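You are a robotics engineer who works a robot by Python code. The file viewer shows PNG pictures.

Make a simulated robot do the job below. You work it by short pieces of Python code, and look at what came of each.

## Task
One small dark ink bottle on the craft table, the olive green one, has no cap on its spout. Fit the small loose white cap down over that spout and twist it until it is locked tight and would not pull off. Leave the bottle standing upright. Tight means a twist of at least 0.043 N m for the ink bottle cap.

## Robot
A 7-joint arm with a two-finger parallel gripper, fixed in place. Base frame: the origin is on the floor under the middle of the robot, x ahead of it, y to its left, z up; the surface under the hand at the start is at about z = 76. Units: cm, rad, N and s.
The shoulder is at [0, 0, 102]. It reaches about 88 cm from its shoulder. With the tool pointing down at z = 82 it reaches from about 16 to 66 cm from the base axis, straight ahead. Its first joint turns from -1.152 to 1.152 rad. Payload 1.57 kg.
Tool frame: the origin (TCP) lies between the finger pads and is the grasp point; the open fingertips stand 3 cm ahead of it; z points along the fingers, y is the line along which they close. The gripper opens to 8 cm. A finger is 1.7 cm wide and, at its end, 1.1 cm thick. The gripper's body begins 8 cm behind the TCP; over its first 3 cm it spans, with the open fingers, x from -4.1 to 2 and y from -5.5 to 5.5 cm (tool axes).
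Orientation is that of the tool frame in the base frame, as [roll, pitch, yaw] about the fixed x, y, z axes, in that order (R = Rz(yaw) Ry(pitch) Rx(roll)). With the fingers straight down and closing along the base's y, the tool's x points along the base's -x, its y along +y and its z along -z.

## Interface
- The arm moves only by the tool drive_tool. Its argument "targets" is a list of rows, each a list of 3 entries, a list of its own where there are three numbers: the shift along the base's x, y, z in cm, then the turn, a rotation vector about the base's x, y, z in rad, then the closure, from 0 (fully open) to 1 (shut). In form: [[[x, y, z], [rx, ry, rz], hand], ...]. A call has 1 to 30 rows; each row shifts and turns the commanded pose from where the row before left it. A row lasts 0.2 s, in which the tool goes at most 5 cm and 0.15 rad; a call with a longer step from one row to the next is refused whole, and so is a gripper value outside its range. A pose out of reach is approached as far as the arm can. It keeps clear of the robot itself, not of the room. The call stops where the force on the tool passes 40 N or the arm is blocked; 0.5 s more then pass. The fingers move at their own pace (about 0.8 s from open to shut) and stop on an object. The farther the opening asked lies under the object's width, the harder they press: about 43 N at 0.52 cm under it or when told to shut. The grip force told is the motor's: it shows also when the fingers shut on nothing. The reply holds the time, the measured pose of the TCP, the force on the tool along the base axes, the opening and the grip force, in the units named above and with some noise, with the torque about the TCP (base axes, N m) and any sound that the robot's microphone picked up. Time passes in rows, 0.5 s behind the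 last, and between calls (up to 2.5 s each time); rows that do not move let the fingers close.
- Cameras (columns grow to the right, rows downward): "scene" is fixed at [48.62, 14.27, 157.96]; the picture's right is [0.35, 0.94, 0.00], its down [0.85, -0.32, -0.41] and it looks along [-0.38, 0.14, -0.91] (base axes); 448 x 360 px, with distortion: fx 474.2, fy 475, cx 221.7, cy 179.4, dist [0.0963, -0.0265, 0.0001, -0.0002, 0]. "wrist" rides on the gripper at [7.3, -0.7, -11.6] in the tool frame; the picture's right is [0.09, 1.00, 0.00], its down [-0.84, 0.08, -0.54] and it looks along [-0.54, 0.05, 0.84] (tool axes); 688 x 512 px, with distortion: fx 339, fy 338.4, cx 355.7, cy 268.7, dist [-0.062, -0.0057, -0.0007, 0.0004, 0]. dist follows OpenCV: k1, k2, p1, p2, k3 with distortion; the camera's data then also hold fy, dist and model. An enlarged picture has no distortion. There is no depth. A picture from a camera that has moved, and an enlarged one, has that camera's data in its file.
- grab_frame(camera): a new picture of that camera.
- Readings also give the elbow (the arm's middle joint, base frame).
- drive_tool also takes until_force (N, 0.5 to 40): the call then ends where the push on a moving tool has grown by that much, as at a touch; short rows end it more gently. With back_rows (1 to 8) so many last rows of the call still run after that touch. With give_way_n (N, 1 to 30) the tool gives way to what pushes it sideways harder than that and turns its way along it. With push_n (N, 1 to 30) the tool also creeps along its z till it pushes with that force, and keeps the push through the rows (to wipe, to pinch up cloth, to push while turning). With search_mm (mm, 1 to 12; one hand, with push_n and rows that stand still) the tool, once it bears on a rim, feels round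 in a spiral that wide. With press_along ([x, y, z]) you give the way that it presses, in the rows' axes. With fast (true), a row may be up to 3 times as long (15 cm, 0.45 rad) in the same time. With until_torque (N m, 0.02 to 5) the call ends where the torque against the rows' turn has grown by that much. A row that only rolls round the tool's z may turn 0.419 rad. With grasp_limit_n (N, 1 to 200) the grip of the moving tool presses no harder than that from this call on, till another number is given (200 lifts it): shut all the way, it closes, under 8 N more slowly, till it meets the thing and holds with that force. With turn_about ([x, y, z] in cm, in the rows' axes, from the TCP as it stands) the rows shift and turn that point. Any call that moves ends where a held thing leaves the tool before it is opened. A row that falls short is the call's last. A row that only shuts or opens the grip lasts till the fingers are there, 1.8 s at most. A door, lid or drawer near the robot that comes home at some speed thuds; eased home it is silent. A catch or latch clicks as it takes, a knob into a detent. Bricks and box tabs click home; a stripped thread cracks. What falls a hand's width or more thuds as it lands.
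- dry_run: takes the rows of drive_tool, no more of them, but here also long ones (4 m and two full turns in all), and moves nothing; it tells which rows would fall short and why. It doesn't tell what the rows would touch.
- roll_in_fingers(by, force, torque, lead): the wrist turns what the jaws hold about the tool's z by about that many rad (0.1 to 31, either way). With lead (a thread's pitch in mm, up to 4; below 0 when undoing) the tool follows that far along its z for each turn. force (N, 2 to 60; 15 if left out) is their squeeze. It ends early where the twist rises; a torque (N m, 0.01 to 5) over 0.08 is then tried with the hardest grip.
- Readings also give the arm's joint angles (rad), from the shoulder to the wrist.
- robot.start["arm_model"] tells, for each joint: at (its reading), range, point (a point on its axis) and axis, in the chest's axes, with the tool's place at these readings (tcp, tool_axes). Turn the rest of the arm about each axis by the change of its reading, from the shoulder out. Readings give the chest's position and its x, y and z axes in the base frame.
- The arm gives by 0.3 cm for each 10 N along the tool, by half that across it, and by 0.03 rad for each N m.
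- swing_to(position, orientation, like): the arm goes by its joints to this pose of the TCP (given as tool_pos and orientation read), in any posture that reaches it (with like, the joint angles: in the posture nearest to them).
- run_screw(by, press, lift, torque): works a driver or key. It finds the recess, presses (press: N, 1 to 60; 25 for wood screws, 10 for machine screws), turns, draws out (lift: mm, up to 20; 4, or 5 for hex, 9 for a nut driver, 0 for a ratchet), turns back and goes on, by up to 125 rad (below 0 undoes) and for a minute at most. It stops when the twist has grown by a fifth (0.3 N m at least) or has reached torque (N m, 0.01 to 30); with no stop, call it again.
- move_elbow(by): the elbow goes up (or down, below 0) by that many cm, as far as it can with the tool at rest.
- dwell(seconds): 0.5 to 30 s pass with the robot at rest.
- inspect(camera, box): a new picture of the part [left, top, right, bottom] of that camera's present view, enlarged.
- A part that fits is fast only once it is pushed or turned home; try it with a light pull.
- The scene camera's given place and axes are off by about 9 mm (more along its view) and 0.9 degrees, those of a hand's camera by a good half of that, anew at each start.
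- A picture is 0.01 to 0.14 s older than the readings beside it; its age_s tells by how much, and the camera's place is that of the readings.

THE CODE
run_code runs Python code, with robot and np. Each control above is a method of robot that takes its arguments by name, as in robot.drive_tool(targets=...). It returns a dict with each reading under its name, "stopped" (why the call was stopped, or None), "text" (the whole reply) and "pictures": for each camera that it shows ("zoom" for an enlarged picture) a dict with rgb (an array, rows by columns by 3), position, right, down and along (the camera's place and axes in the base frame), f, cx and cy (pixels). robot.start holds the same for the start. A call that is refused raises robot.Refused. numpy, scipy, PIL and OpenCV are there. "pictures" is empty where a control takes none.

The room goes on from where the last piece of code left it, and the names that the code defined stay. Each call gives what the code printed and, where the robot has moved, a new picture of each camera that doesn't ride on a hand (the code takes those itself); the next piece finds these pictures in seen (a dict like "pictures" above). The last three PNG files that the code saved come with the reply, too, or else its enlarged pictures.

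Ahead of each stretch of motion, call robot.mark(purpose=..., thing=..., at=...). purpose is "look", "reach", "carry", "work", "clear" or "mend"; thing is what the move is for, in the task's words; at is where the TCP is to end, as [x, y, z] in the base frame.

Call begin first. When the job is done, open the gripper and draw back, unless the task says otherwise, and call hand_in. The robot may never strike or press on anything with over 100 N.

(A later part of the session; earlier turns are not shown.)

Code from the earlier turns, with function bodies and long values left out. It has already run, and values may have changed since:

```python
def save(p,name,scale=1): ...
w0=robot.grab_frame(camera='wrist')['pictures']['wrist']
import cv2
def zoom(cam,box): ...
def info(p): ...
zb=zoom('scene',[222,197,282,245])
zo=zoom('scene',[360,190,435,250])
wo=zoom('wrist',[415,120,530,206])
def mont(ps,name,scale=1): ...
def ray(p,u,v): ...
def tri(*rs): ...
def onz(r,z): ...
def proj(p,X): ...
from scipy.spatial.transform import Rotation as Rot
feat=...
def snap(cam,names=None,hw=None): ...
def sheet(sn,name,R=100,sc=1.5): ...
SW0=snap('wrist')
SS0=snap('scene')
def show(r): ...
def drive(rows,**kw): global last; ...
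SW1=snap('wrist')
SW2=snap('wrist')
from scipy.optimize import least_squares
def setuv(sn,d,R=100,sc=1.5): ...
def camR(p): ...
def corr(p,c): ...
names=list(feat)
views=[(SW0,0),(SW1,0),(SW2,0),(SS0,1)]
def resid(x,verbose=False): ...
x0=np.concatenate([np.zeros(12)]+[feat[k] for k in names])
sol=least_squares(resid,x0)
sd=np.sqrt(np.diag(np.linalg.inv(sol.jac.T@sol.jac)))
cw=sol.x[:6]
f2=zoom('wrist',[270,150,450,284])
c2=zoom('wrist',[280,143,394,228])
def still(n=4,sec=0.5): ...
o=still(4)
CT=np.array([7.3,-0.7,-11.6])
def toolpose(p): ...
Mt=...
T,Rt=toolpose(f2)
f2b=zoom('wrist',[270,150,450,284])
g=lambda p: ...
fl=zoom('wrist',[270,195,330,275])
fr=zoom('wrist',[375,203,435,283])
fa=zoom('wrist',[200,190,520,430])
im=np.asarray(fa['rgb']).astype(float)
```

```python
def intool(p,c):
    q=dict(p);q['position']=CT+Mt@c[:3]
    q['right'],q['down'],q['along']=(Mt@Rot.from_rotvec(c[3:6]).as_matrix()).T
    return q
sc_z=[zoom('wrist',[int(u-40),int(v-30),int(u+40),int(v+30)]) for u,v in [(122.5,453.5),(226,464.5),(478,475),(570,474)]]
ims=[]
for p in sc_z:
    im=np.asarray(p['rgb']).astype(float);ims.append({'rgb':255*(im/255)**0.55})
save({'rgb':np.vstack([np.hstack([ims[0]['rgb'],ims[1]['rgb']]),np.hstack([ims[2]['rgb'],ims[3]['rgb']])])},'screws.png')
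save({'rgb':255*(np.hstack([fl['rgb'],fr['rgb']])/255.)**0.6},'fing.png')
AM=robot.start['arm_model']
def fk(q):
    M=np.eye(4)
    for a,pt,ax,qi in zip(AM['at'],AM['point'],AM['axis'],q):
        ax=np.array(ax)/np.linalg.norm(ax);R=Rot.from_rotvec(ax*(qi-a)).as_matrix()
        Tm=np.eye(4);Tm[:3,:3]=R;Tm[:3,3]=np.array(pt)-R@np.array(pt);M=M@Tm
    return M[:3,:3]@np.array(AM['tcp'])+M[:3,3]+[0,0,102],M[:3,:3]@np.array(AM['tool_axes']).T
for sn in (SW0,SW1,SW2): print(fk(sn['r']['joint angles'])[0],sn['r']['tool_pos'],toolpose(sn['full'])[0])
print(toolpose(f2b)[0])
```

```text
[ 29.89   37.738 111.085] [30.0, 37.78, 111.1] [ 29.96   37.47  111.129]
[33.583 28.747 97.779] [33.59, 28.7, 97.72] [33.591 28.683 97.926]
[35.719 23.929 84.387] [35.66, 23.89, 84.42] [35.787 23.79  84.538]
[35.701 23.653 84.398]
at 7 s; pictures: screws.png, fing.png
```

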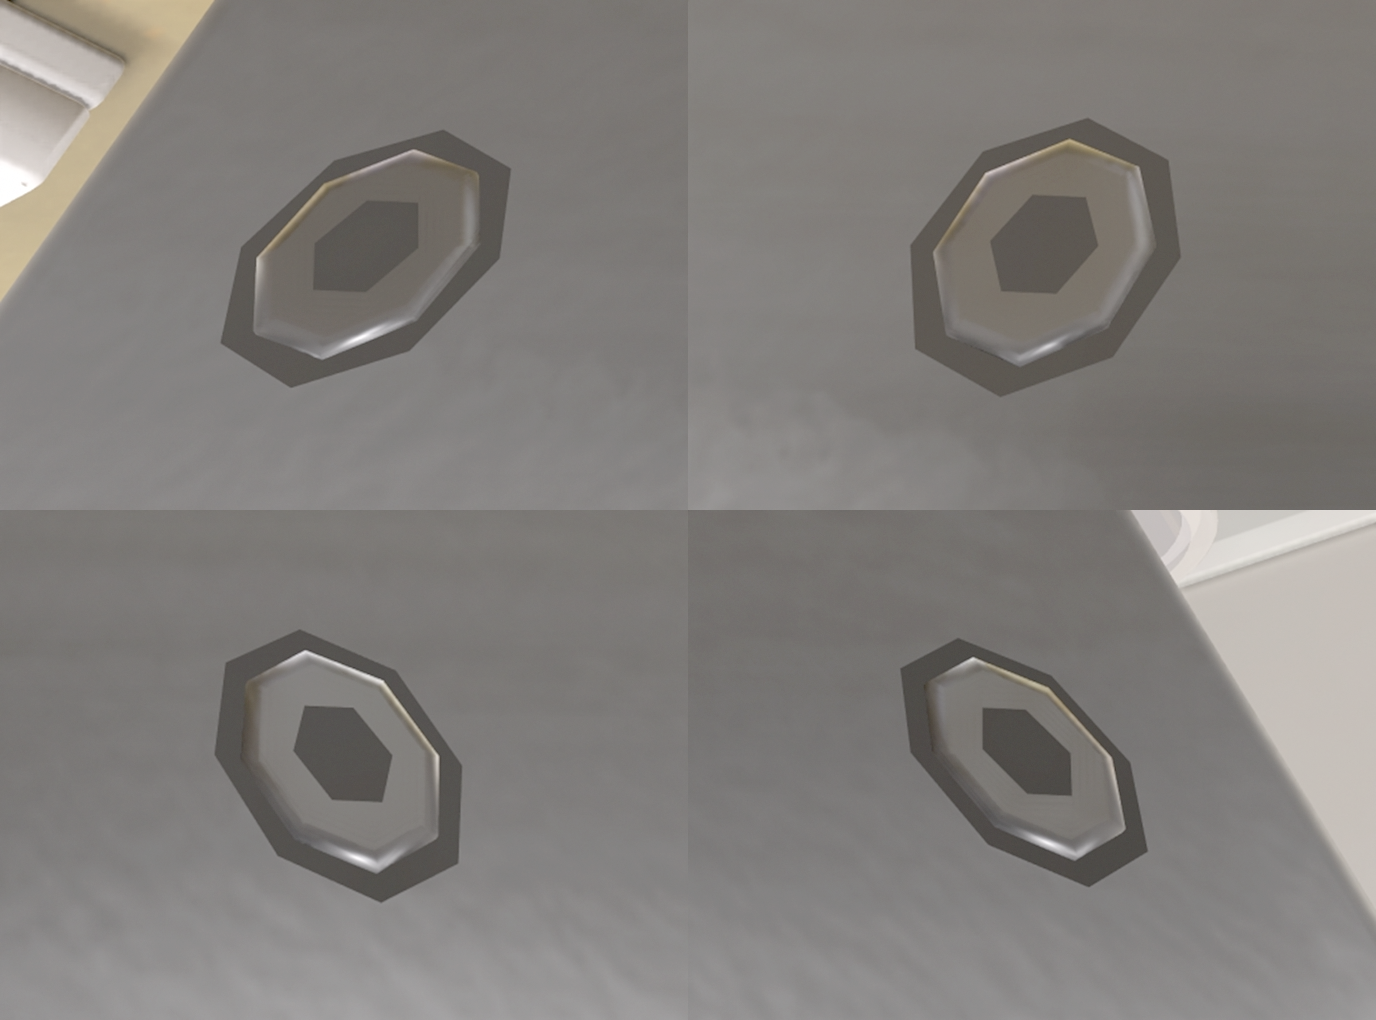

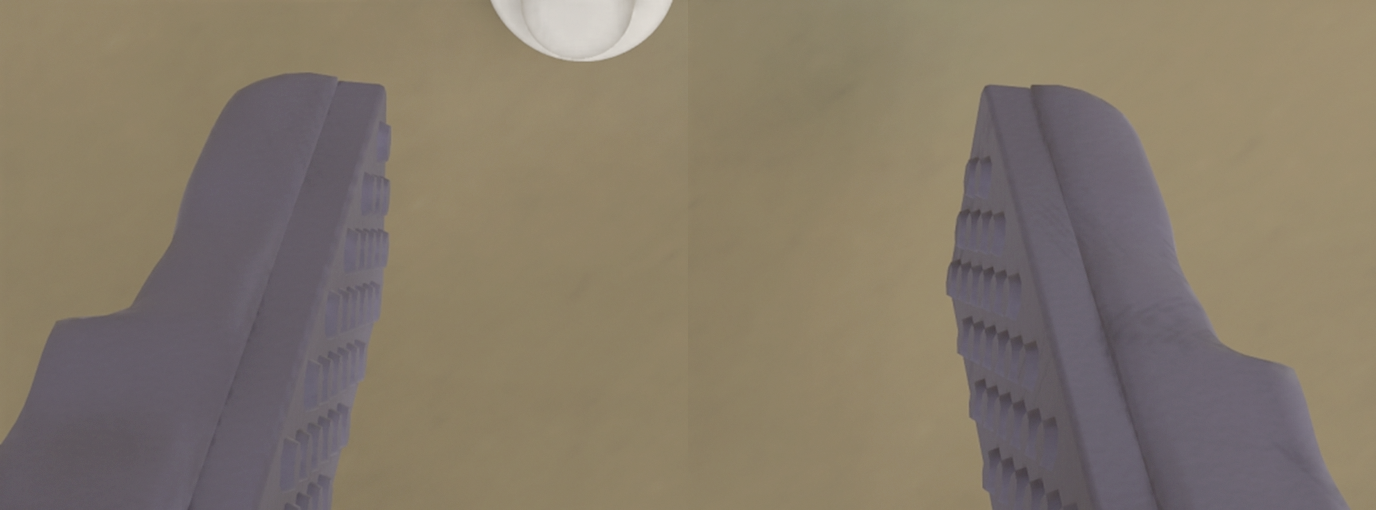

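```python
def pose(r):
    T1,R1=fk(r['joint angles']);T2=np.array(r['tool_pos']);R2=Rot.from_euler('xyz',r['orientation']).as_matrix()
    return (T1+T2)/2,Rot.from_matrix([R1,R2]).mean().as_matrix()
def wcam(p,c,T,Rt):
    q=intool(p,c)
    q['position']=T+Rt@q['position']
    for k in ('right','down','along'): q[k]=Rt@q[k]
    return q
scr_uv=[(366,246),(1044-688,244),(343,754-510),(1027-688,752-510)]
fin=[(fl,(384,85)),(fr,(986-688,85))]
wviews=[SW0,SW1,SW2]
for sn in wviews: sn['pose']=pose(sn['r'])
def unpack(x):
    n=len(names);i=12+3*n
    return x[:6],x[6:12],dict(zip(names,x[12:i].reshape(-1,3))),x[i:i+7],x[i+7:].reshape(-1,6)
def vpose(sn,d): return sn['pose'][0]+d[:3],Rot.from_rotvec(d[3:]).as_matrix()@sn['pose'][1]
def resid(x,verbose=False):
    c,cs_,X,g_,dv=unpack(x);out=[]
    for sn,d in zip(wviews,dv):
        T,Rt=vpose(sn,d)
        for k,uv in sn['uv'].items():
            e=proj(wcam(sn['z'][k],c,T,Rt),X[k])-uv
            if verbose: print(k,e,end='; ')
            out+=list(e/(3 if k=='cap' else 1.))
        out+=list(d[:3]/.04)+list(d[3:]/.0015)
    for k,uv in SS0['uv'].items():
        e=proj(corr(SS0['z'][k],cs_),X[k])-uv;out+=list(e/(3 if k=='cap' else 1.))
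    a,b,h,xs,y1,y2,zs=g_
    for (p,uv),sg in zip(fin,(-1,1)):
        e=proj(intool(p,c),[a,sg*b,h])-uv;out+=list(e/2)
        if verbose: print('fin',e)
    for p,uv,y in zip(sc_z,scr_uv,(-y1,-y2,y2,y1)):
        e=proj(intool(p,c),[xs,y,zs])-uv;out+=list(e/2)
        if verbose: print('scr',e)
    out+=[(a-.8)/.2,(b-2.08)/.08,(h-3)/.1,(xs-2)/.3]
    zz=np.array([X[k][2] for k in names if k.startswith('tag')]);out+=list((zz-zz.mean())/.03)+[(zz.mean()-76.05)/.4]
    out+=list(c[:3]/.5)+list(c[3:6]/.01)+list(cs_[:3]/1)+list(cs_[3:]/.016)
    return np.array(out)
x0=np.concatenate([sol.x,[.8,2.08,3,2,3.5,2,-9],np.zeros(18)])
sol2=least_squares(resid,x0);resid(sol2.x,True)
sd=np.sqrt(np.diag(np.linalg.inv(sol2.jac.T@sol2.jac)))
cw,cs,X,g_,dv=unpack(sol2.x)
print('cost',sol2.cost)
for a,b in zip(unpack(sol2.x),unpack(sd)): print(a,'\n  sd',b)
```

```text
spout [-0.205 -0.214]; tagA [-0.729 -0.076]; tagB [ 0.177 -0.024]; tagC [0.518 0.112]; tagD [ 0.022 -0.273]; tagE [-0.029  0.156]; paper [-0.094  0.213]; cap [ 0.759 -0.506]; spout [-0.29   0.038]; tagA [0.227 0.422]; tagB [0.125 0.138]; tagC [ 0.073 -0.427]; tagD [-0.246 -0.011]; tagE [0.047 0.044]; cap [-0.524  0.546]; tagA [-0.33 -0.4 ]; tagB [ 0.398 -0.007]; tagC [-0.005  0.192]; paper [-0.124  0.059]; cap [0.701 0.379]; fin [0.279 0.577]
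fin [ 0.277 -0.548]
scr [0.435 0.002]
scr [-0.399 -0.084]
scr [-0.446  0.135]
scr [ 0.513 -0.055]
cost 3.3465044725383923
[0.197 0.175 0.36  0.    0.003 0.001] 
  sd [0.024 0.126 0.193 0.002 0.002 0.001]
[ 0.182 -0.259 -0.207 -0.002  0.006 -0.003] 
  sd [0.244 0.386 0.277 0.004 0.003 0.002]
{'spout': array([24.872, 29.685, 82.52 ]), 'tagA': array([23.877, 27.823, 76.139]), 'tagB': array([20.32 , 23.756, 76.137]), 'tagC': array([19.75 , 19.004, 76.133]), 'tagD': array([28.674, 52.815, 76.139]), 'tagE': array([26.4  , 57.735, 76.133]), 'paper': array([38.538, 13.445, 76.307]), 'cap': array([36.031, 24.742, 78.497])} 
  sd {'spout': array([0.04 , 0.037, 0.233]), 'tagA': array([0.048, 0.039, 0.237]), 'tagB': array([0.056, 0.047, 0.238]), 'tagC': array([0.061, 0.055, 0.239]), 'tagD': array([0.062, 0.065, 0.24 ]), 'tagE': array([0.072, 0.076, 0.24 ]), 'paper': array([0.048, 0.068, 0.247]), 'cap': array([0.043, 0.038, 0.249])}
[ 0.79   2.104  3.     1.972  3.352  1.839 -8.983] 
  sd [0.101 0.034 0.098 0.158 0.107 0.059 0.208]
[[-0.014 -0.021 -0.005 -0.001  0.     0.   ]
 [ 0.011  0.019  0.021  0.     0.    -0.   ]
 [ 0.003  0.002 -0.017 -0.    -0.    -0.   ]] 
  sd [[0.037 0.036 0.037 0.001 0.001 0.001]
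 [0.032 0.033 0.032 0.001 0.001 0.001]
 [0.036 0.034 0.037 0.001 0.001 0.001]]
at 7 s; pictures: none, as the robot has not moved
```

```python
for k in X: feat[k]=X[k].copy()
def circ(c,r,n=90,R=np.eye(3)):
    t=np.linspace(0,2*np.pi,n,endpoint=False);return np.array(c)+np.stack([r*np.cos(t),r*np.sin(t),0*t],1)@R.T
def overlay(q,curves,sc=2,gam=1,crop=None):
    im=(255*(np.asarray(q['rgb'])/255.)**gam).astype(np.uint8)
    off=np.zeros(2)
    if crop is not None: im=im[crop[1]:crop[3],crop[0]:crop[2]];off=np.array(crop[:2])
    im=cv2.resize(im,None,fx=sc,fy=sc,interpolation=cv2.INTER_CUBIC)
    cols=[(255,0,0),(0,255,0),(0,128,255),(255,255,0),(255,0,255),(0,255,255)]
    for i,C in enumerate(curves):
        for uv in np.atleast_2d(proj(q,C)):
            cv2.circle(im,tuple(int(round(x)) for x in (uv-off+.5)*sc-.5),1,cols[i%6],-1)
    return {'rgb':im}
a,b,h=g_[:3]
q=intool(w0,cw)
fo=[np.array([[a,s*(b+2.005)+s*t,h] for t in np.linspace(0,.4,5)]+[[a,s*(b+2.005),h-t] for t in np.linspace(0,2,10)]) for s in (-1,1)]
q2=intool(SW2['full'],cw)
fo2=[np.array([[a,s*(b)+s*t,h] for t in np.linspace(0,.4,5)]+[[a,s*(b),h-t] for t in np.linspace(0,2,10)]) for s in (-1,1)]
mont([overlay(q,fo,10,.7,[240,195,275,230]),overlay(q,fo,10,.7,[425,212,460,247]),overlay(q2,fo2,10,.7,[285,198,320,233]),overlay(q2,fo2,10,.7,[385,207,420,242])],'a.png')
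T,Rt=vpose(SW2,dv[2]);cx,cy=X['cap'][:2];zt=76.09
cur=[circ([cx,cy,zt],.88),circ([cx,cy,zt+1.55],.88),circ([cx,cy,zt+1.6],.53),circ([cx,cy,zt+2.2],.47)]
mont([overlay(wcam(c2,cw,T,Rt),cur,2.5,1,[220,120,470,400]),overlay(wcam(SW1['z']['cap'],cw,*vpose(SW1,dv[1])),cur,3,1,[220,170,420,380])],'b.png')
bx,by=X['spout'][:2]
cur=[circ([bx,by,zt],1.2),circ([bx,by,zt+3.5],1.2),circ([bx,by,zt+5.2],.56),circ([bx,by,X['spout'][2]],.12,12)]
mont([overlay(corr(zb,cs),cur,3,.7,[150,90,310,280]),overlay(wcam(SW1['z']['spout'],cw,*vpose(SW1,dv[1])),cur,3,.7,[120,40,400,340])],'c.png')
qs=corr(zo,cs);qw=wcam(wo,cw,*vpose(SW0,dv[0]))
print(tri(ray(qs,187/1.4,280/1.4),ray(qw,165,322)),tri(ray(qs,527/1.4,80/1.4),ray(qw,587,291)))
```

```text
[(350, 350, 3), (350, 350, 3), (350, 350, 3), (350, 350, 3)]
[(700, 625, 3), (700, 600, 3)]
[(900, 480, 3), (900, 840, 3)]
(array([33.95 , 48.725, 83.062]), [0.0009653338074638618, 0.0009653338074503106]) (array([32.536, 57.302, 82.936]), [0.008105593829151513, 0.008105593829161348])
at 7 s; pictures: a.png, b.png, c.png
```

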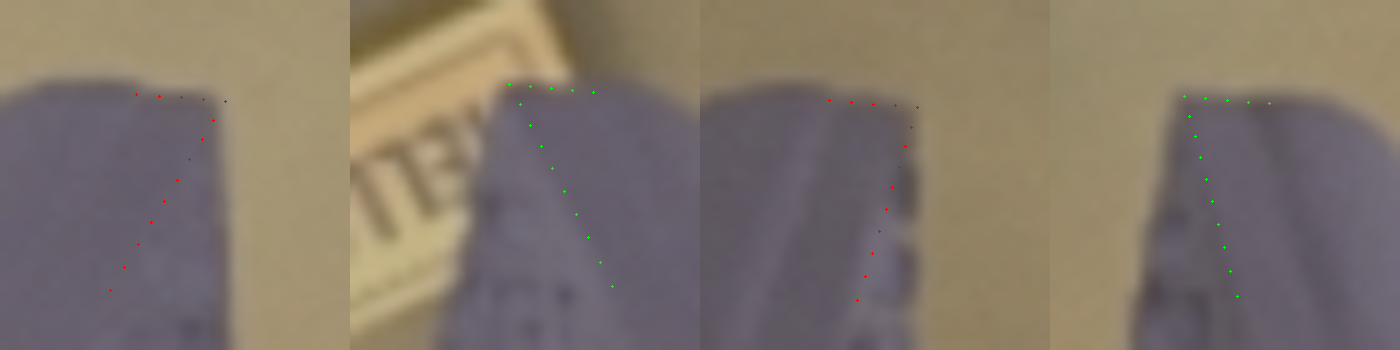

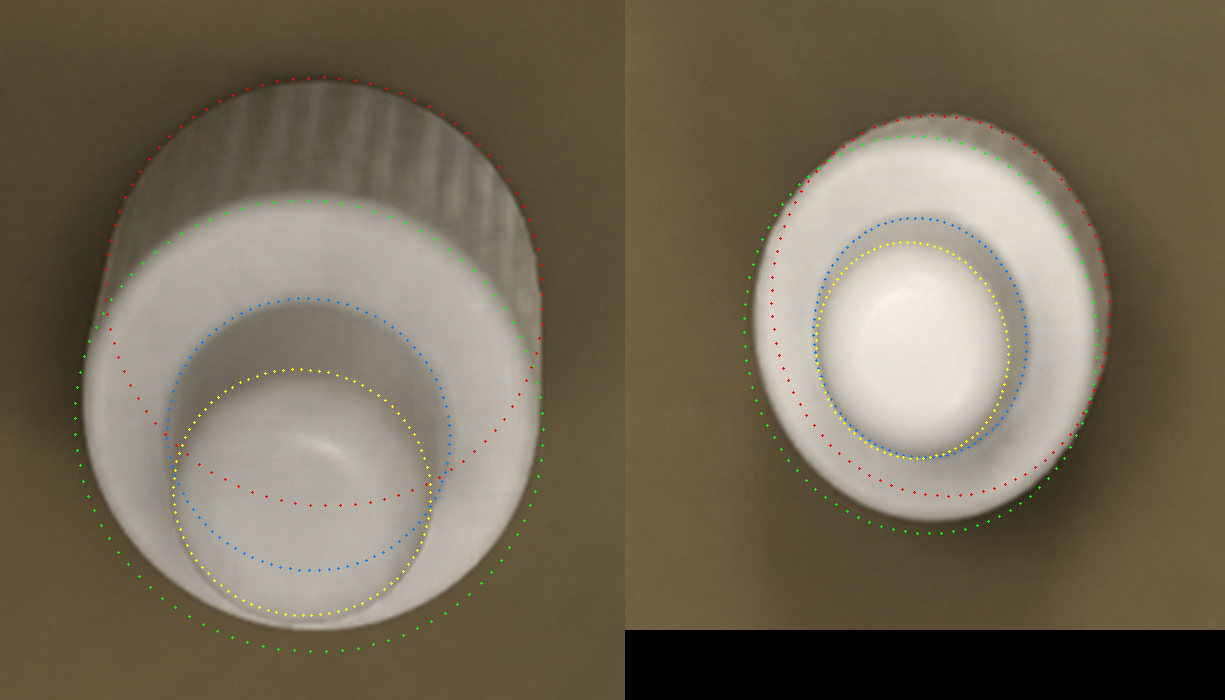

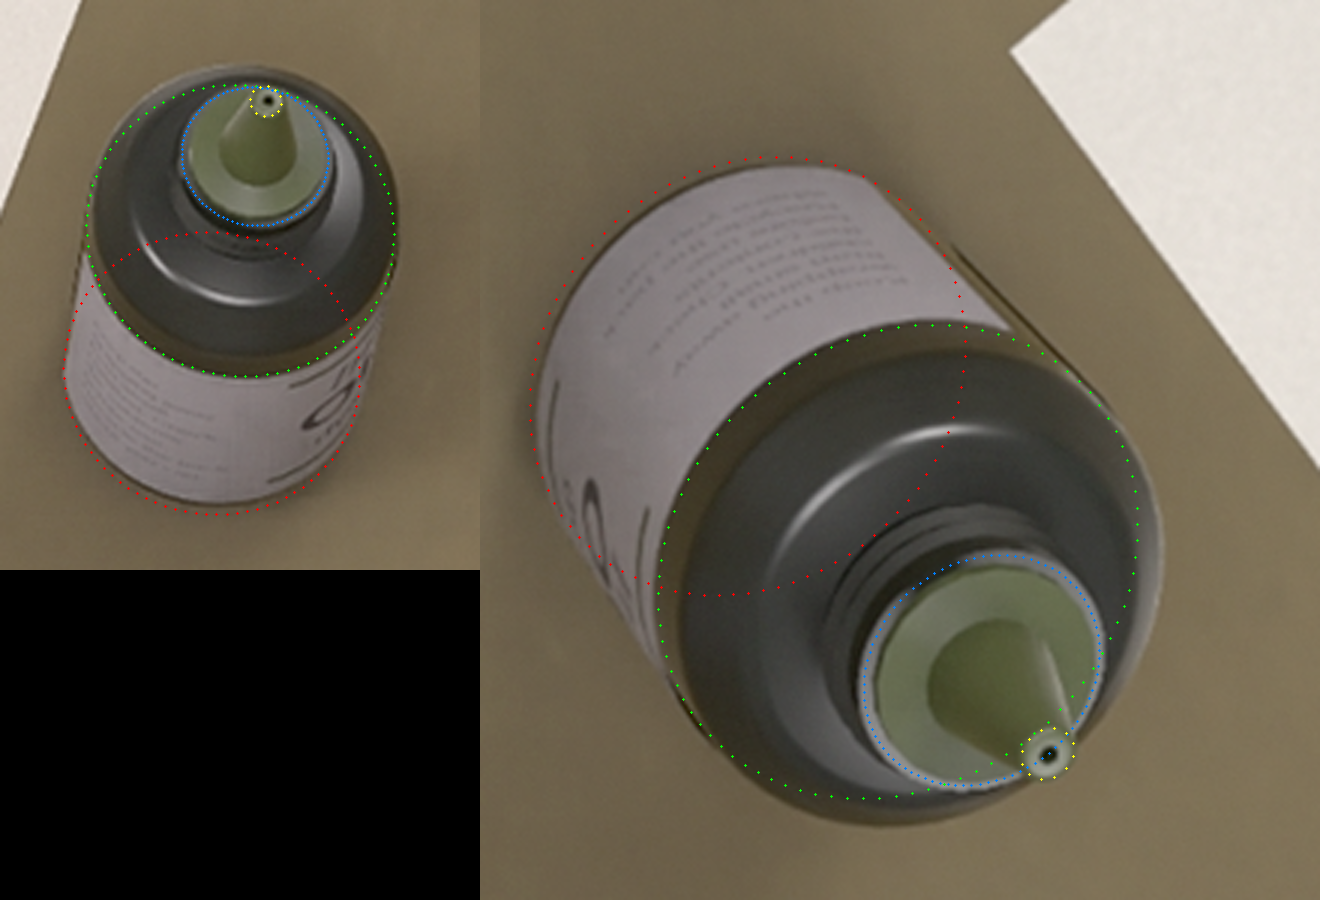

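```python
robot.mark(purpose='reach',thing='small loose white cap',at=[36.03,24.74,79.27])
T,Rt=pose(o[-1]);D=np.array([36.03,24.74,79.27])-T;print(D)
wl=[.35,.35,.2,.1,0,0];wz=[.15,.22,.22,.2,.14,.07]
r3=drive([[[D[0]*a,D[1]*a,D[2]*b],[0,0,0],.5+.1*min(1,(i+1)/4)] for i,(a,b) in enumerate(zip(wl,wz))])
SW3=snap('wrist');SW3['r']=r3;SW3['pose']=pose(r3);print(SW3['pose'],fk(r3['joint angles'])[0])
c3=zoom('wrist',[290,175,404,260])
T,Rt=SW3['pose']
cur=[circ([cx,cy,zt],.87),circ([cx,cy,zt+1.43],.85),circ([cx,cy,zt+1.6],.52),circ([cx,cy,zt+2.24],.46)]
zc_=T[2]-zt
cur2=[circ([0,0,zc_],.87),circ([0,0,zc_-1.43],.85),circ([0,0,zc_-1.6],.52),circ([0,0,zc_-2.24],.46)]
mont([overlay(wcam(c3,cw,T,Rt),cur,1),overlay(intool(c3,cw),cur2,1)],'g1.png');save(SW3['full'],'g2.png');sheet(SW3,'g3.png')
```

```text
[ 0.346  0.821 -5.159]
clock: 9.2
tool_pos: [36.02, 24.89, 79.29]
orientation: [3.139, 0.004, 0.0]
wrist_force: [0.8, -0.3, -0.4]
wrist_torque: [-0.03, -0.01, -0.01]
finger_gap: 3.09
gripper_force: 0.0
joint angles: [-0.602, 0.527, 0.503, 1.58, 0.0, 0.534, -2.538]
elbow: [22.22, 15.32, 125.06]
joints allow a turn about the tool's z of: [5.411, -0.349]
chest position: [0.11, -0.06, 101.97]
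chest axes: [[1.0, 0.0, 0.0], [0.0, 1.0, 0.0], [0.0, 0.0, 1.0]]
(array([36.042, 24.828, 79.32 ]), array([[ 1.   , -0.001, -0.003],
       [-0.001, -1.   , -0.002],
       [-0.003,  0.002, -1.   ]])) [36.064 24.766 79.351]
[(510, 688, 3), (510, 688, 3)]
at 9 s; pictures: scene, g1.png, g2.png, g3.png
```

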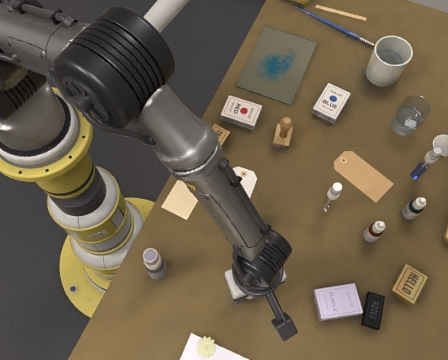

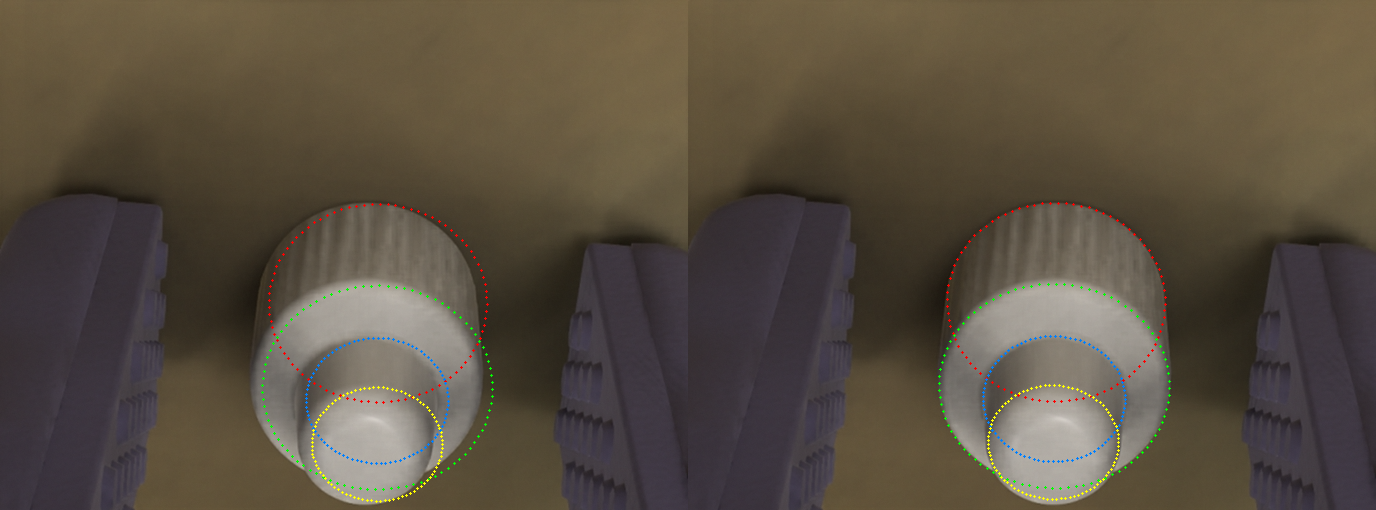

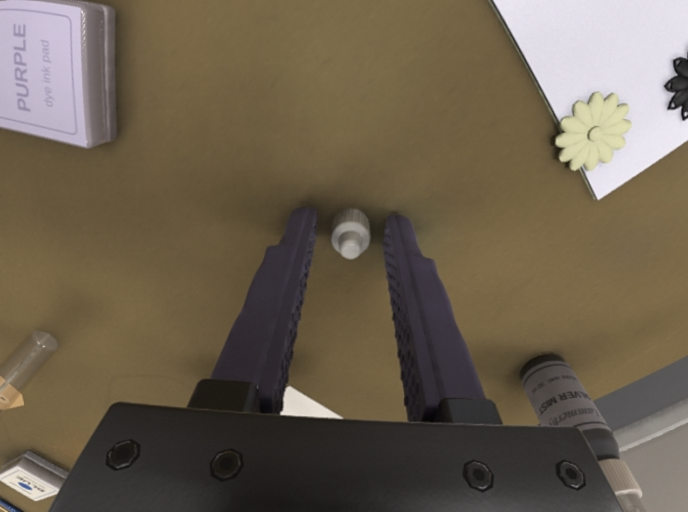

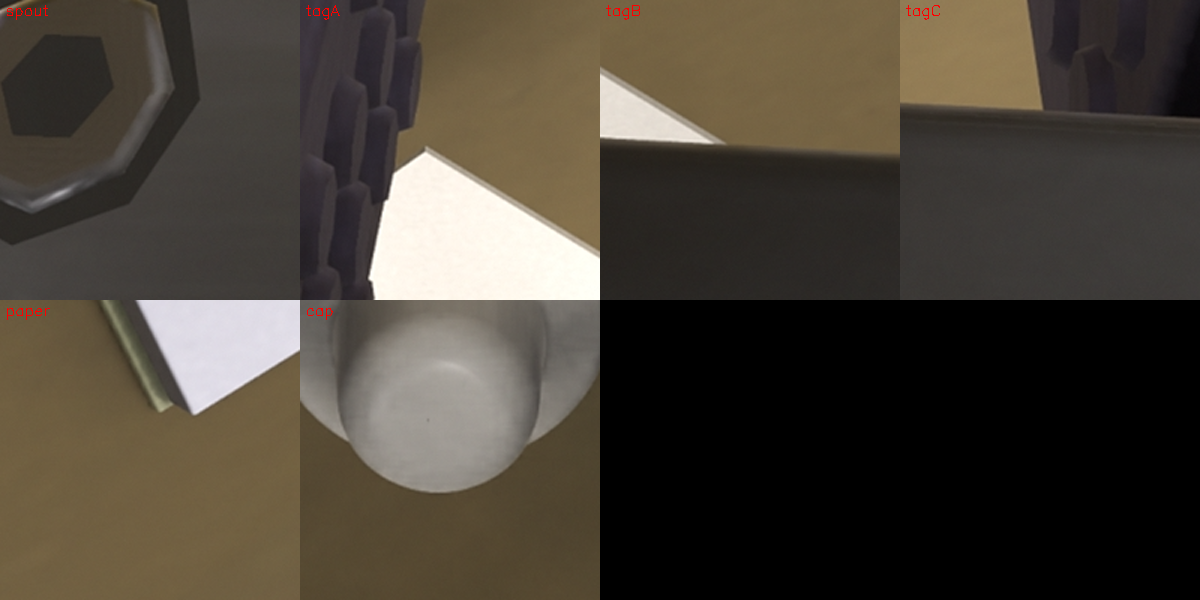

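```python
r4=drive([[[0,0,0],[0,0,0],1]],grasp_limit_n=30)
c4=zoom('wrist',[290,175,404,260])
mont([c4,overlay(intool(c4,cw),cur2,1)],'g1.png')
```

```text
clock: 10.4
tool_pos: [36.01, 24.89, 79.3]
orientation: [3.139, 0.004, 0.0]
wrist_force: [-0.9, 0.0, -0.3]
mean force: [-0.21, -0.06, -0.09]
wrist_torque: [0.0, -0.03, 0.02]
finger_gap: 1.62
gripper_force: 25.5
joint angles: [-0.602, 0.527, 0.503, 1.58, 0.0, 0.534, -2.538]
elbow: [22.22, 15.32, 125.06]
joints allow a turn about the tool's z of: [5.411, -0.349]
chest position: [0.11, -0.06, 101.97]
chest axes: [[1.0, 0.0, 0.0], [0.0, 1.0, 0.0], [0.0, 0.0, 1.0]]
[(510, 688, 3), (510, 688, 3)]
at 10 s; pictures: scene, g1.png
```

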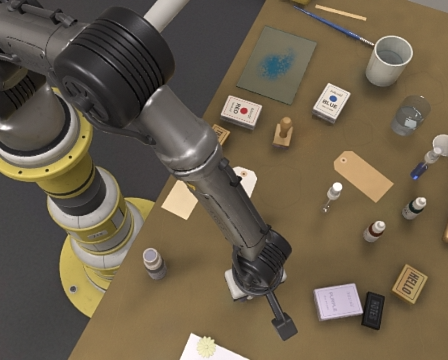

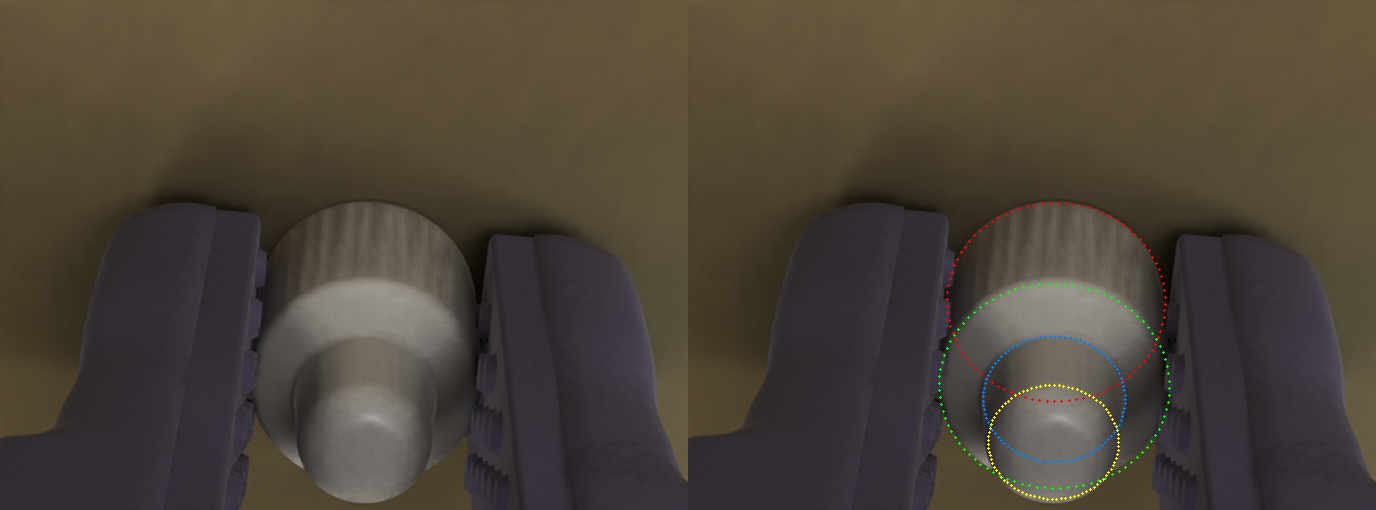

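```python
robot.mark(purpose='carry',thing='small loose white cap onto the olive green ink bottle spout',at=[24.87,29.69,84.2])
Tn=np.array([36.03,24.74,79.32]);D=np.array([bx,by,88.45])-Tn
N=10;s=np.linspace(0,1,N+1);e=s*s*(3-2*s)
hx=e**2;hz=1-(1-e)**2
rows=[[[D[0]*(hx[i+1]-hx[i]),D[1]*(hx[i+1]-hx[i]),D[2]*(hz[i+1]-hz[i])],[0,0,.55*(hx[i+1]-hx[i])],1] for i in range(N)]
r5=drive(rows)
SW5=snap('wrist');SW5['r']=r5;SW5['pose']=pose(r5);print(SW5['pose'],fk(r5['joint angles'])[0])
c5=zoom('wrist',[270,135,440,262])
T,Rt=SW5['pose']
curb=[circ([bx,by,zt+.1],1.2),circ([bx,by,zt+3.5],1.2),circ([bx,by,zt+5.2],.56,40),circ([bx,by,X['spout'][2]],.12,12)]
capw=[C@Rt.T+T for C in cur2[:2]]
mont([overlay(c5,[],1,.7),overlay(wcam(c5,cw,T,Rt),curb+capw,1,.7)],'g1.png');save(SW5['full'],'g2.png');sheet(SW5,'g3.png')
```

```text
clock: 12.7
tool_pos: [24.8, 29.7, 88.41]
orientation: [3.138, -0.003, 0.547]
wrist_force: [0.1, -0.5, 0.2]
wrist_torque: [0.03, 0.01, -0.01]
finger_gap: 1.62
gripper_force: 25.5
joint angles: [-0.876, 0.248, 0.473, 1.772, -0.003, 0.648, -2.81]
elbow: [12.43, 14.4, 131.92]
joints allow a turn about the tool's z of: [5.76, -0.175]
chest position: [0.11, -0.06, 101.97]
chest axes: [[1.0, 0.0, 0.0], [0.0, 1.0, 0.0], [0.0, 0.0, 1.0]]
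(array([24.816, 29.708, 88.402]), array([[ 0.854,  0.52 ,  0.003],
       [ 0.52 , -0.854, -0.001],
       [ 0.002,  0.003, -1.   ]])) [24.831 29.717 88.393]
[(510, 688, 3), (510, 688, 3)]
at 13 s; pictures: scene, g1.png, g2.png, g3.png
```

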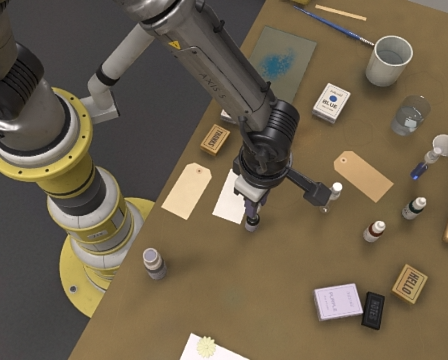

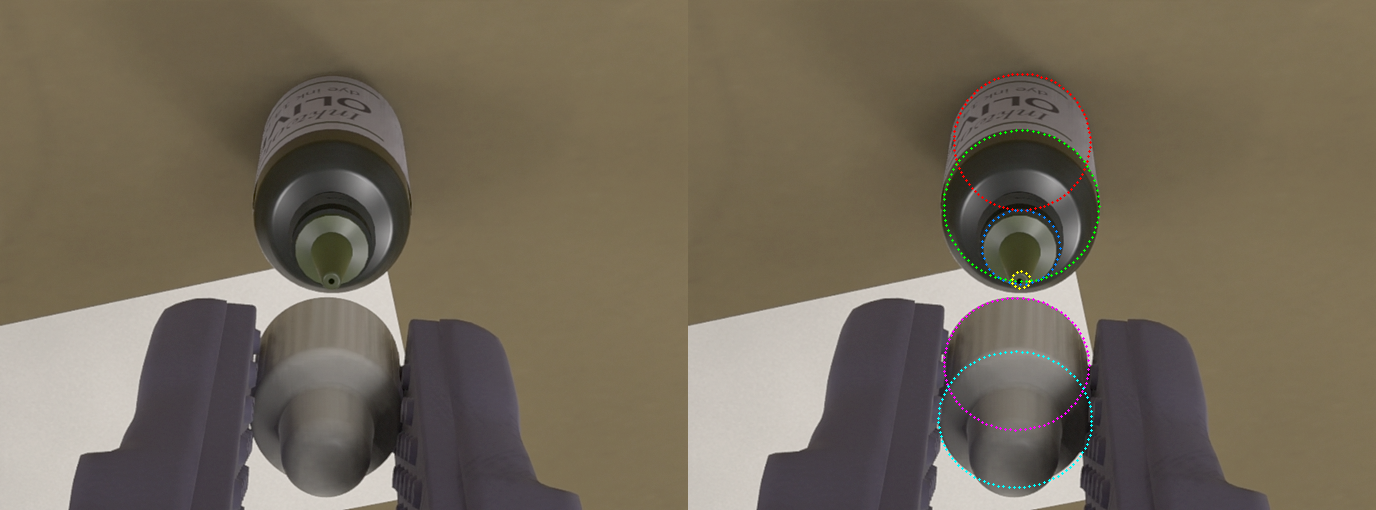

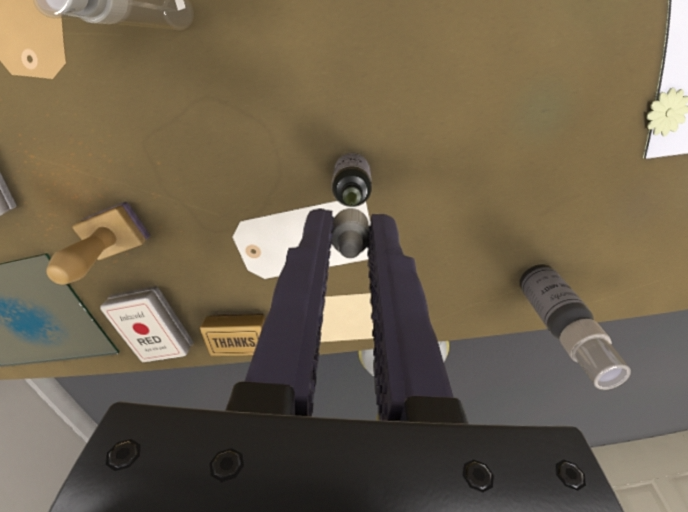

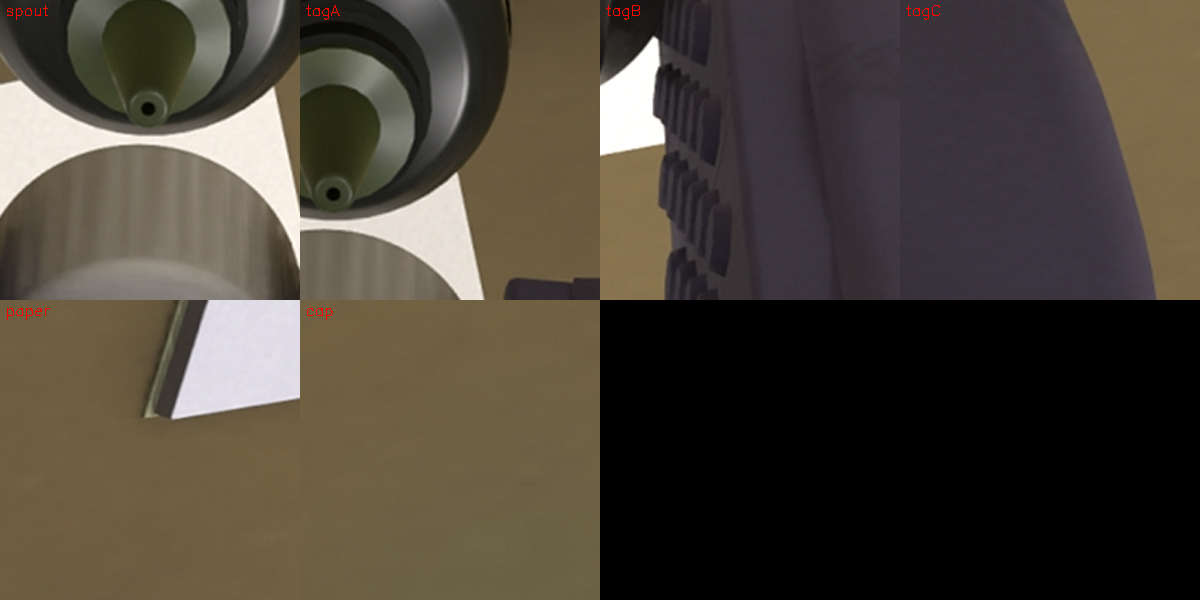

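```python
setuv(SW5,dict(spout=(148,108),paper=(173,418)))
setuv(SW3,dict(tagA=(426,149),paper=(194,415)))
wviews=[SW0,SW1,SW2,SW3,SW5]
sol3=least_squares(resid,np.concatenate([sol2.x,np.zeros(12)]));resid(sol3.x,True)
cw3,cs3,X3,g3,dv3=unpack(sol3.x);print(sol3.cost,cw3,X3['spout'],dv3)
T,Rt=vpose(SW5,dv3[4])
sp=onz(ray(wcam(SW5['z']['spout'],cw,T,Rt),*SW5['uv']['spout']),X['spout'][2])
capb=T+Rt@np.array([0.01,0,zc_])
print('spout',sp,'cap',capb)
D=sp-capb;D[2]=81.65-capb[2];print(D)
assert np.linalg.norm(D[:2])<.2
wl=[.5,.5,0,0,0];wz=[.2,.3,.25,.17,.08]
r6=drive([[[D[0]*a,D[1]*a,D[2]*b],[0,0,0],1] for a,b in zip(wl,wz)])
c6=zoom('wrist',[290,160,404,245]);T,Rt=pose(r6);print(T,fk(r6['joint angles'])[0])
def bottle_tool(T):
    h=T[2]-zt
    return [circ([0,0,h-.1],1.2),circ([0,0,h-3.5],1.2),circ([0,0,h-5.2],.56,40)]
s6=zoom('scene',[215,185,290,245])
mont([overlay(c6,[],1,.7),overlay(intool(c6,cw),bottle_tool(T)+cur2[:1],1,.7)],'g1.png');save(s6,'g2.png',2)
```

```text
spout [-0.231 -0.313]; tagA [-0.618 -0.099]; tagB [ 0.183 -0.027]; tagC [0.519 0.115]; tagD [ 0.063 -0.278]; tagE [0.018 0.165]; paper [-0.168  0.353]; cap [ 0.724 -0.639]; spout [-0.196  0.142]; tagA [0.124 0.516]; tagB [0.103 0.143]; tagC [ 0.068 -0.441]; tagD [-0.24  -0.057]; tagE [ 0.064 -0.035]; cap [-0.648  0.419]; tagA [-0.464 -0.446]; tagB [0.401 0.002]; tagC [-0.021  0.182]; paper [-0.119  0.053]; cap [0.543 0.425]; tagA [0.256 0.127]; paper [0.056 0.025]; spout [ 0.096 -0.105]; paper [-0.136 -0.04 ]; fin [0.025 0.501]
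fin [ 0.03  -0.506]
scr [ 0.377 -0.138]
scr [-0.347 -0.158]
scr [-0.397  0.227]
scr [0.431 0.083]
5.013142494208902 [0.198 0.153 0.388 0.    0.003 0.001] [24.871 29.703 82.492] [[-0.02  -0.015 -0.    -0.001  0.     0.   ]
 [ 0.012  0.032  0.02   0.     0.    -0.001]
 [ 0.007  0.022 -0.018  0.    -0.    -0.001]
 [-0.011 -0.047  0.017 -0.     0.     0.001]
 [ 0.012  0.007 -0.02   0.     0.    -0.   ]]
spout [24.868 29.706 82.52 ] cap [24.846 29.719 85.151]
[ 0.022 -0.013 -3.501]
clock: 14.0
tool_pos: [24.93, 29.67, 85.01]
orientation: [3.141, 0.002, 0.545]
wrist_force: [0.4, -0.3, 0.0]
wrist_torque: [0.03, -0.01, 0.03]
finger_gap: 1.62
gripper_force: 25.6
joint angles: [-0.873, 0.302, 0.518, 1.763, -0.002, 0.557, -2.812]
elbow: [13.67, 16.02, 130.17]
joints allow a turn about the tool's z of: [5.76, -0.175]
chest position: [0.11, -0.06, 101.97]
chest axes: [[1.0, 0.0, 0.0], [0.0, 1.0, 0.0], [0.0, 0.0, 1.0]]
[24.949 29.697 84.98 ] [24.967 29.724 84.95 ]
[(510, 688, 3), (510, 688, 3)]
at 14 s; pictures: scene, g1.png, g2.png
```

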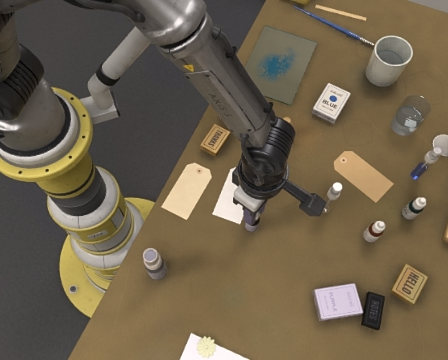

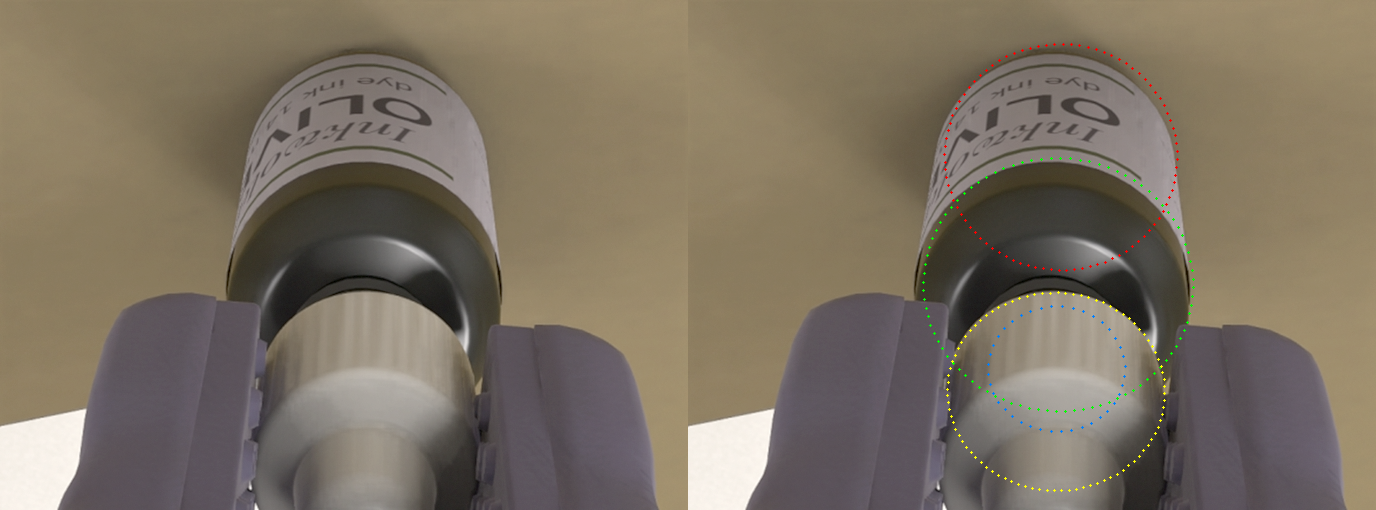

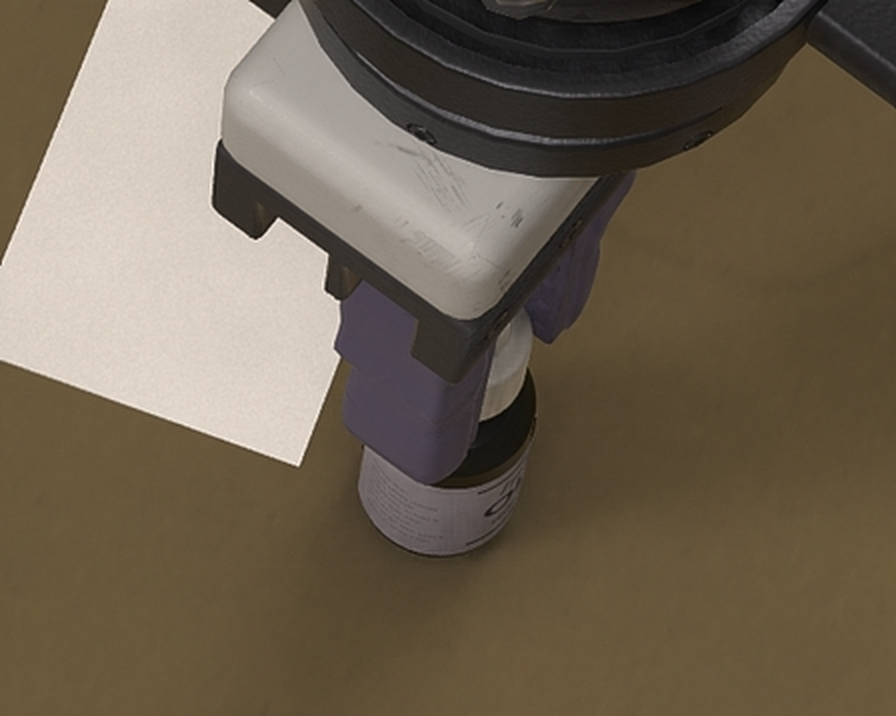

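```python
rows=[[[-.03,.008,-.14],[0,0,0],1]]*2+[[[0,0,-.1],[0,0,0],1]]*11
r7=drive(rows,until_force=3)
def look(r,name='g1.png'):
    c=zoom('wrist',[290,160,404,260]);T,Rt=pose(r);print(T,fk(r['joint angles'])[0])
    s_=zoom('scene',[215,185,290,245])
    mont([overlay(c,[],1,.7,[130,0,580,510]),overlay(intool(c,cw),bottle_tool(T)[:2]+cur2,1,.7,[130,0,580,510]),overlay(s_,[],2,.7,[90,70,350,325])],name)
    return c,s_
c7,s7=look(r7)
```

```text
clock: 16.4
tool_pos: [24.88, 29.78, 84.23]
orientation: [3.141, 0.002, 0.545]
wrist_force: [-0.2, 0.1, 0.8]
wrist_torque: [0.02, 0.0, -0.02]
finger_gap: 1.62
gripper_force: 24.8
joint angles: [-0.873, 0.312, 0.529, 1.761, -0.002, 0.538, -2.812]
elbow: [13.81, 16.5, 129.92]
joints allow a turn about the tool's z of: [5.76, -0.175]
chest position: [0.11, -0.06, 101.97]
chest axes: [[1.0, 0.0, 0.0], [0.0, 1.0, 0.0], [0.0, 0.0, 1.0]]
stopped in row 10: the force on the tool changed by as much as was asked; the commanded pose now lies on the row's line, as far along as the tool got
[24.908 29.733 84.231] [24.935 29.687 84.233]
[(510, 450, 3), (510, 450, 3), (510, 520, 3)]
at 16 s; pictures: scene, g1.png
```

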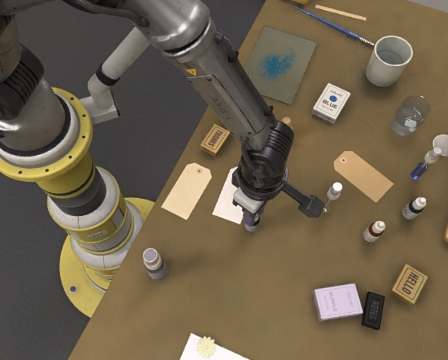

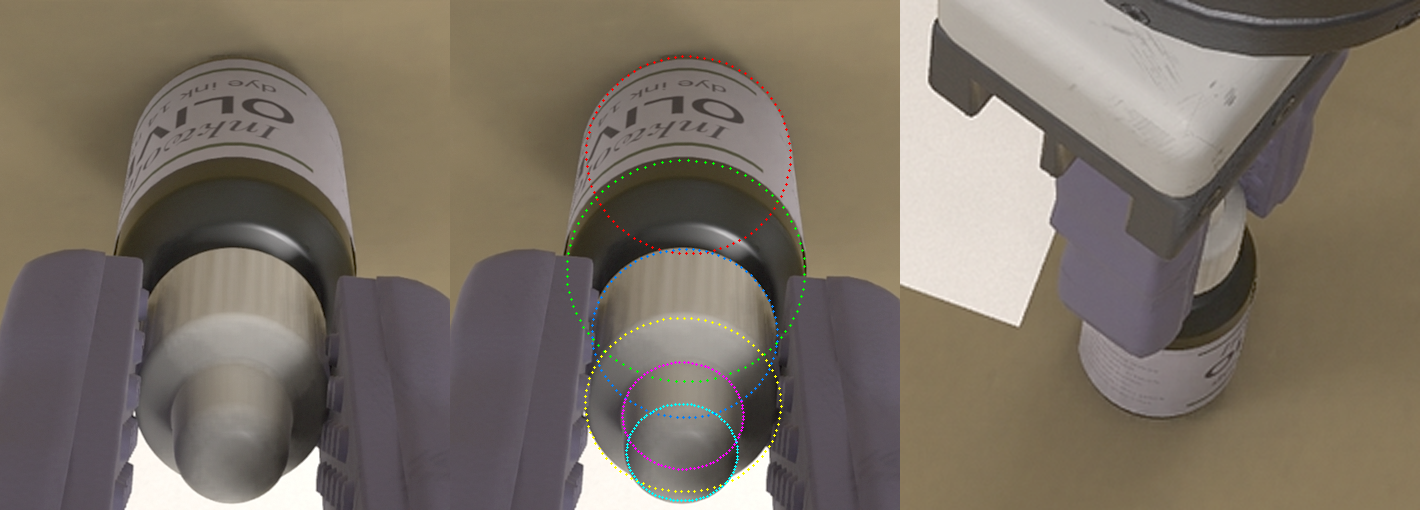

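```python
robot.mark(purpose='work',thing='twist the white cap tight on the olive green ink bottle',at=[24.88,29.71,83.85])
rows=[[[0,0,0],[0,0,0],1]]*2+[[[0,0,0],[0,0,-.1],1]]+[[[0,0,0],[0,0,-.2],1]]*8
r8=drive(rows,push_n=10,until_torque=0.07)
c8,s8=look(r8)
```

```text
clock: 19.1
tool_pos: [24.99, 29.73, 84.14]
orientation: [-3.139, -0.004, -1.151]
wrist_force: [0.0, -1.4, 9.9]
wrist_torque: [-0.09, -0.02, 0.02]
finger_gap: 1.62
gripper_force: 25.7
joint angles: [-0.876, 0.311, 0.541, 1.751, -0.007, 0.541, -1.108]
elbow: [13.52, 16.55, 129.66]
joints allow a turn about the tool's z of: [4.014, -1.745]
chest position: [0.1, -0.07, 101.97]
chest axes: [[1.0, 0.0, 0.0001], [0.0, 1.0, 0.0001], [-0.0001, -0.0001, 1.0]]
[24.932 29.719 84.094] [24.875 29.707 84.048]
[(510, 450, 3), (510, 450, 3), (510, 520, 3)]
at 19 s; pictures: scene, g1.png
```

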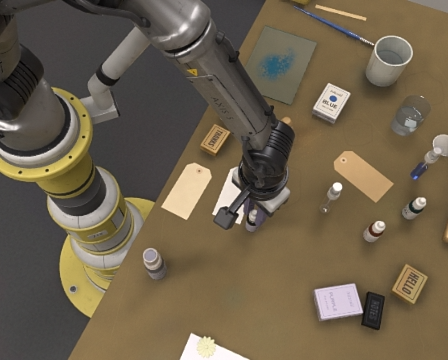

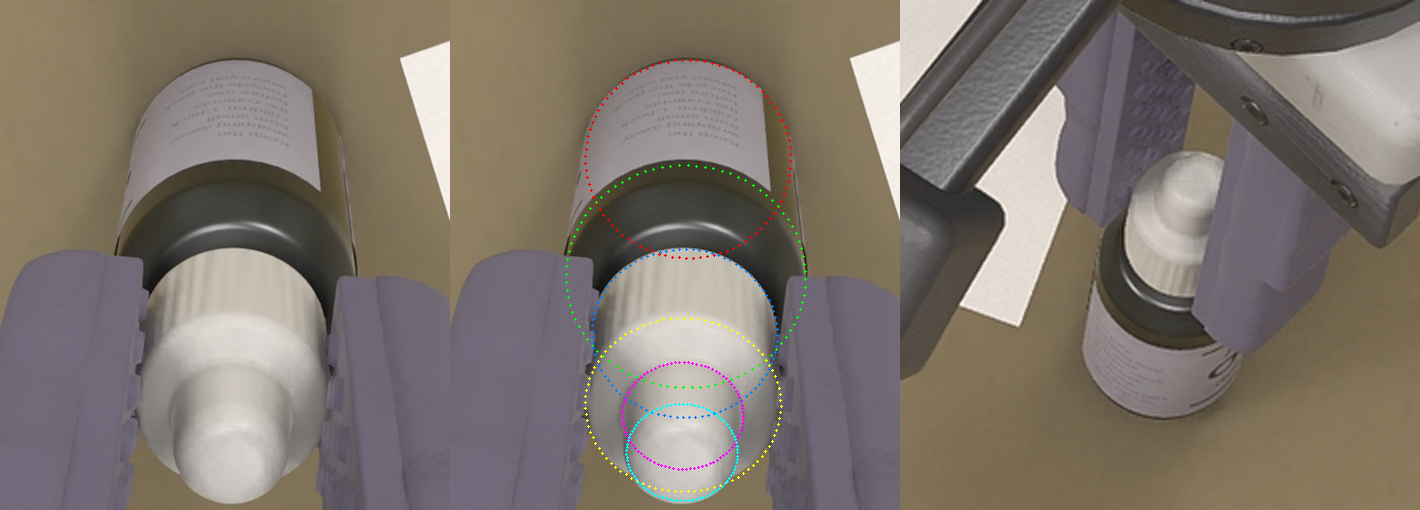

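```python
rows=[[[0,0,0],[0,0,-.15],1]]*14
r9=drive(rows,push_n=10,until_torque=0.06)
c9,s9=look(r9)
```

```text
clock: 22.3
tool_pos: [24.88, 29.82, 84.06]
orientation: [3.139, 0.005, 3.037]
wrist_force: [-1.0, -1.9, 10.3]
wrist_torque: [-0.08, 0.09, -0.03]
finger_gap: 1.62
gripper_force: 25.7
joint angles: [-0.876, 0.304, 0.555, 1.744, -0.005, 0.536, 0.984]
elbow: [13.71, 16.41, 129.46]
joints allow a turn about the tool's z of: [1.92, -3.84]
chest position: [0.1, -0.07, 101.97]
chest axes: [[1.0, 0.0, 0.0001], [0.0, 1.0, 0.0001], [-0.0001, -0.0001, 1.0]]
[24.885 29.796 84.018] [24.89  29.771 83.976]
[(510, 450, 3), (510, 450, 3), (510, 520, 3)]
at 22 s; pictures: scene, g1.png
```

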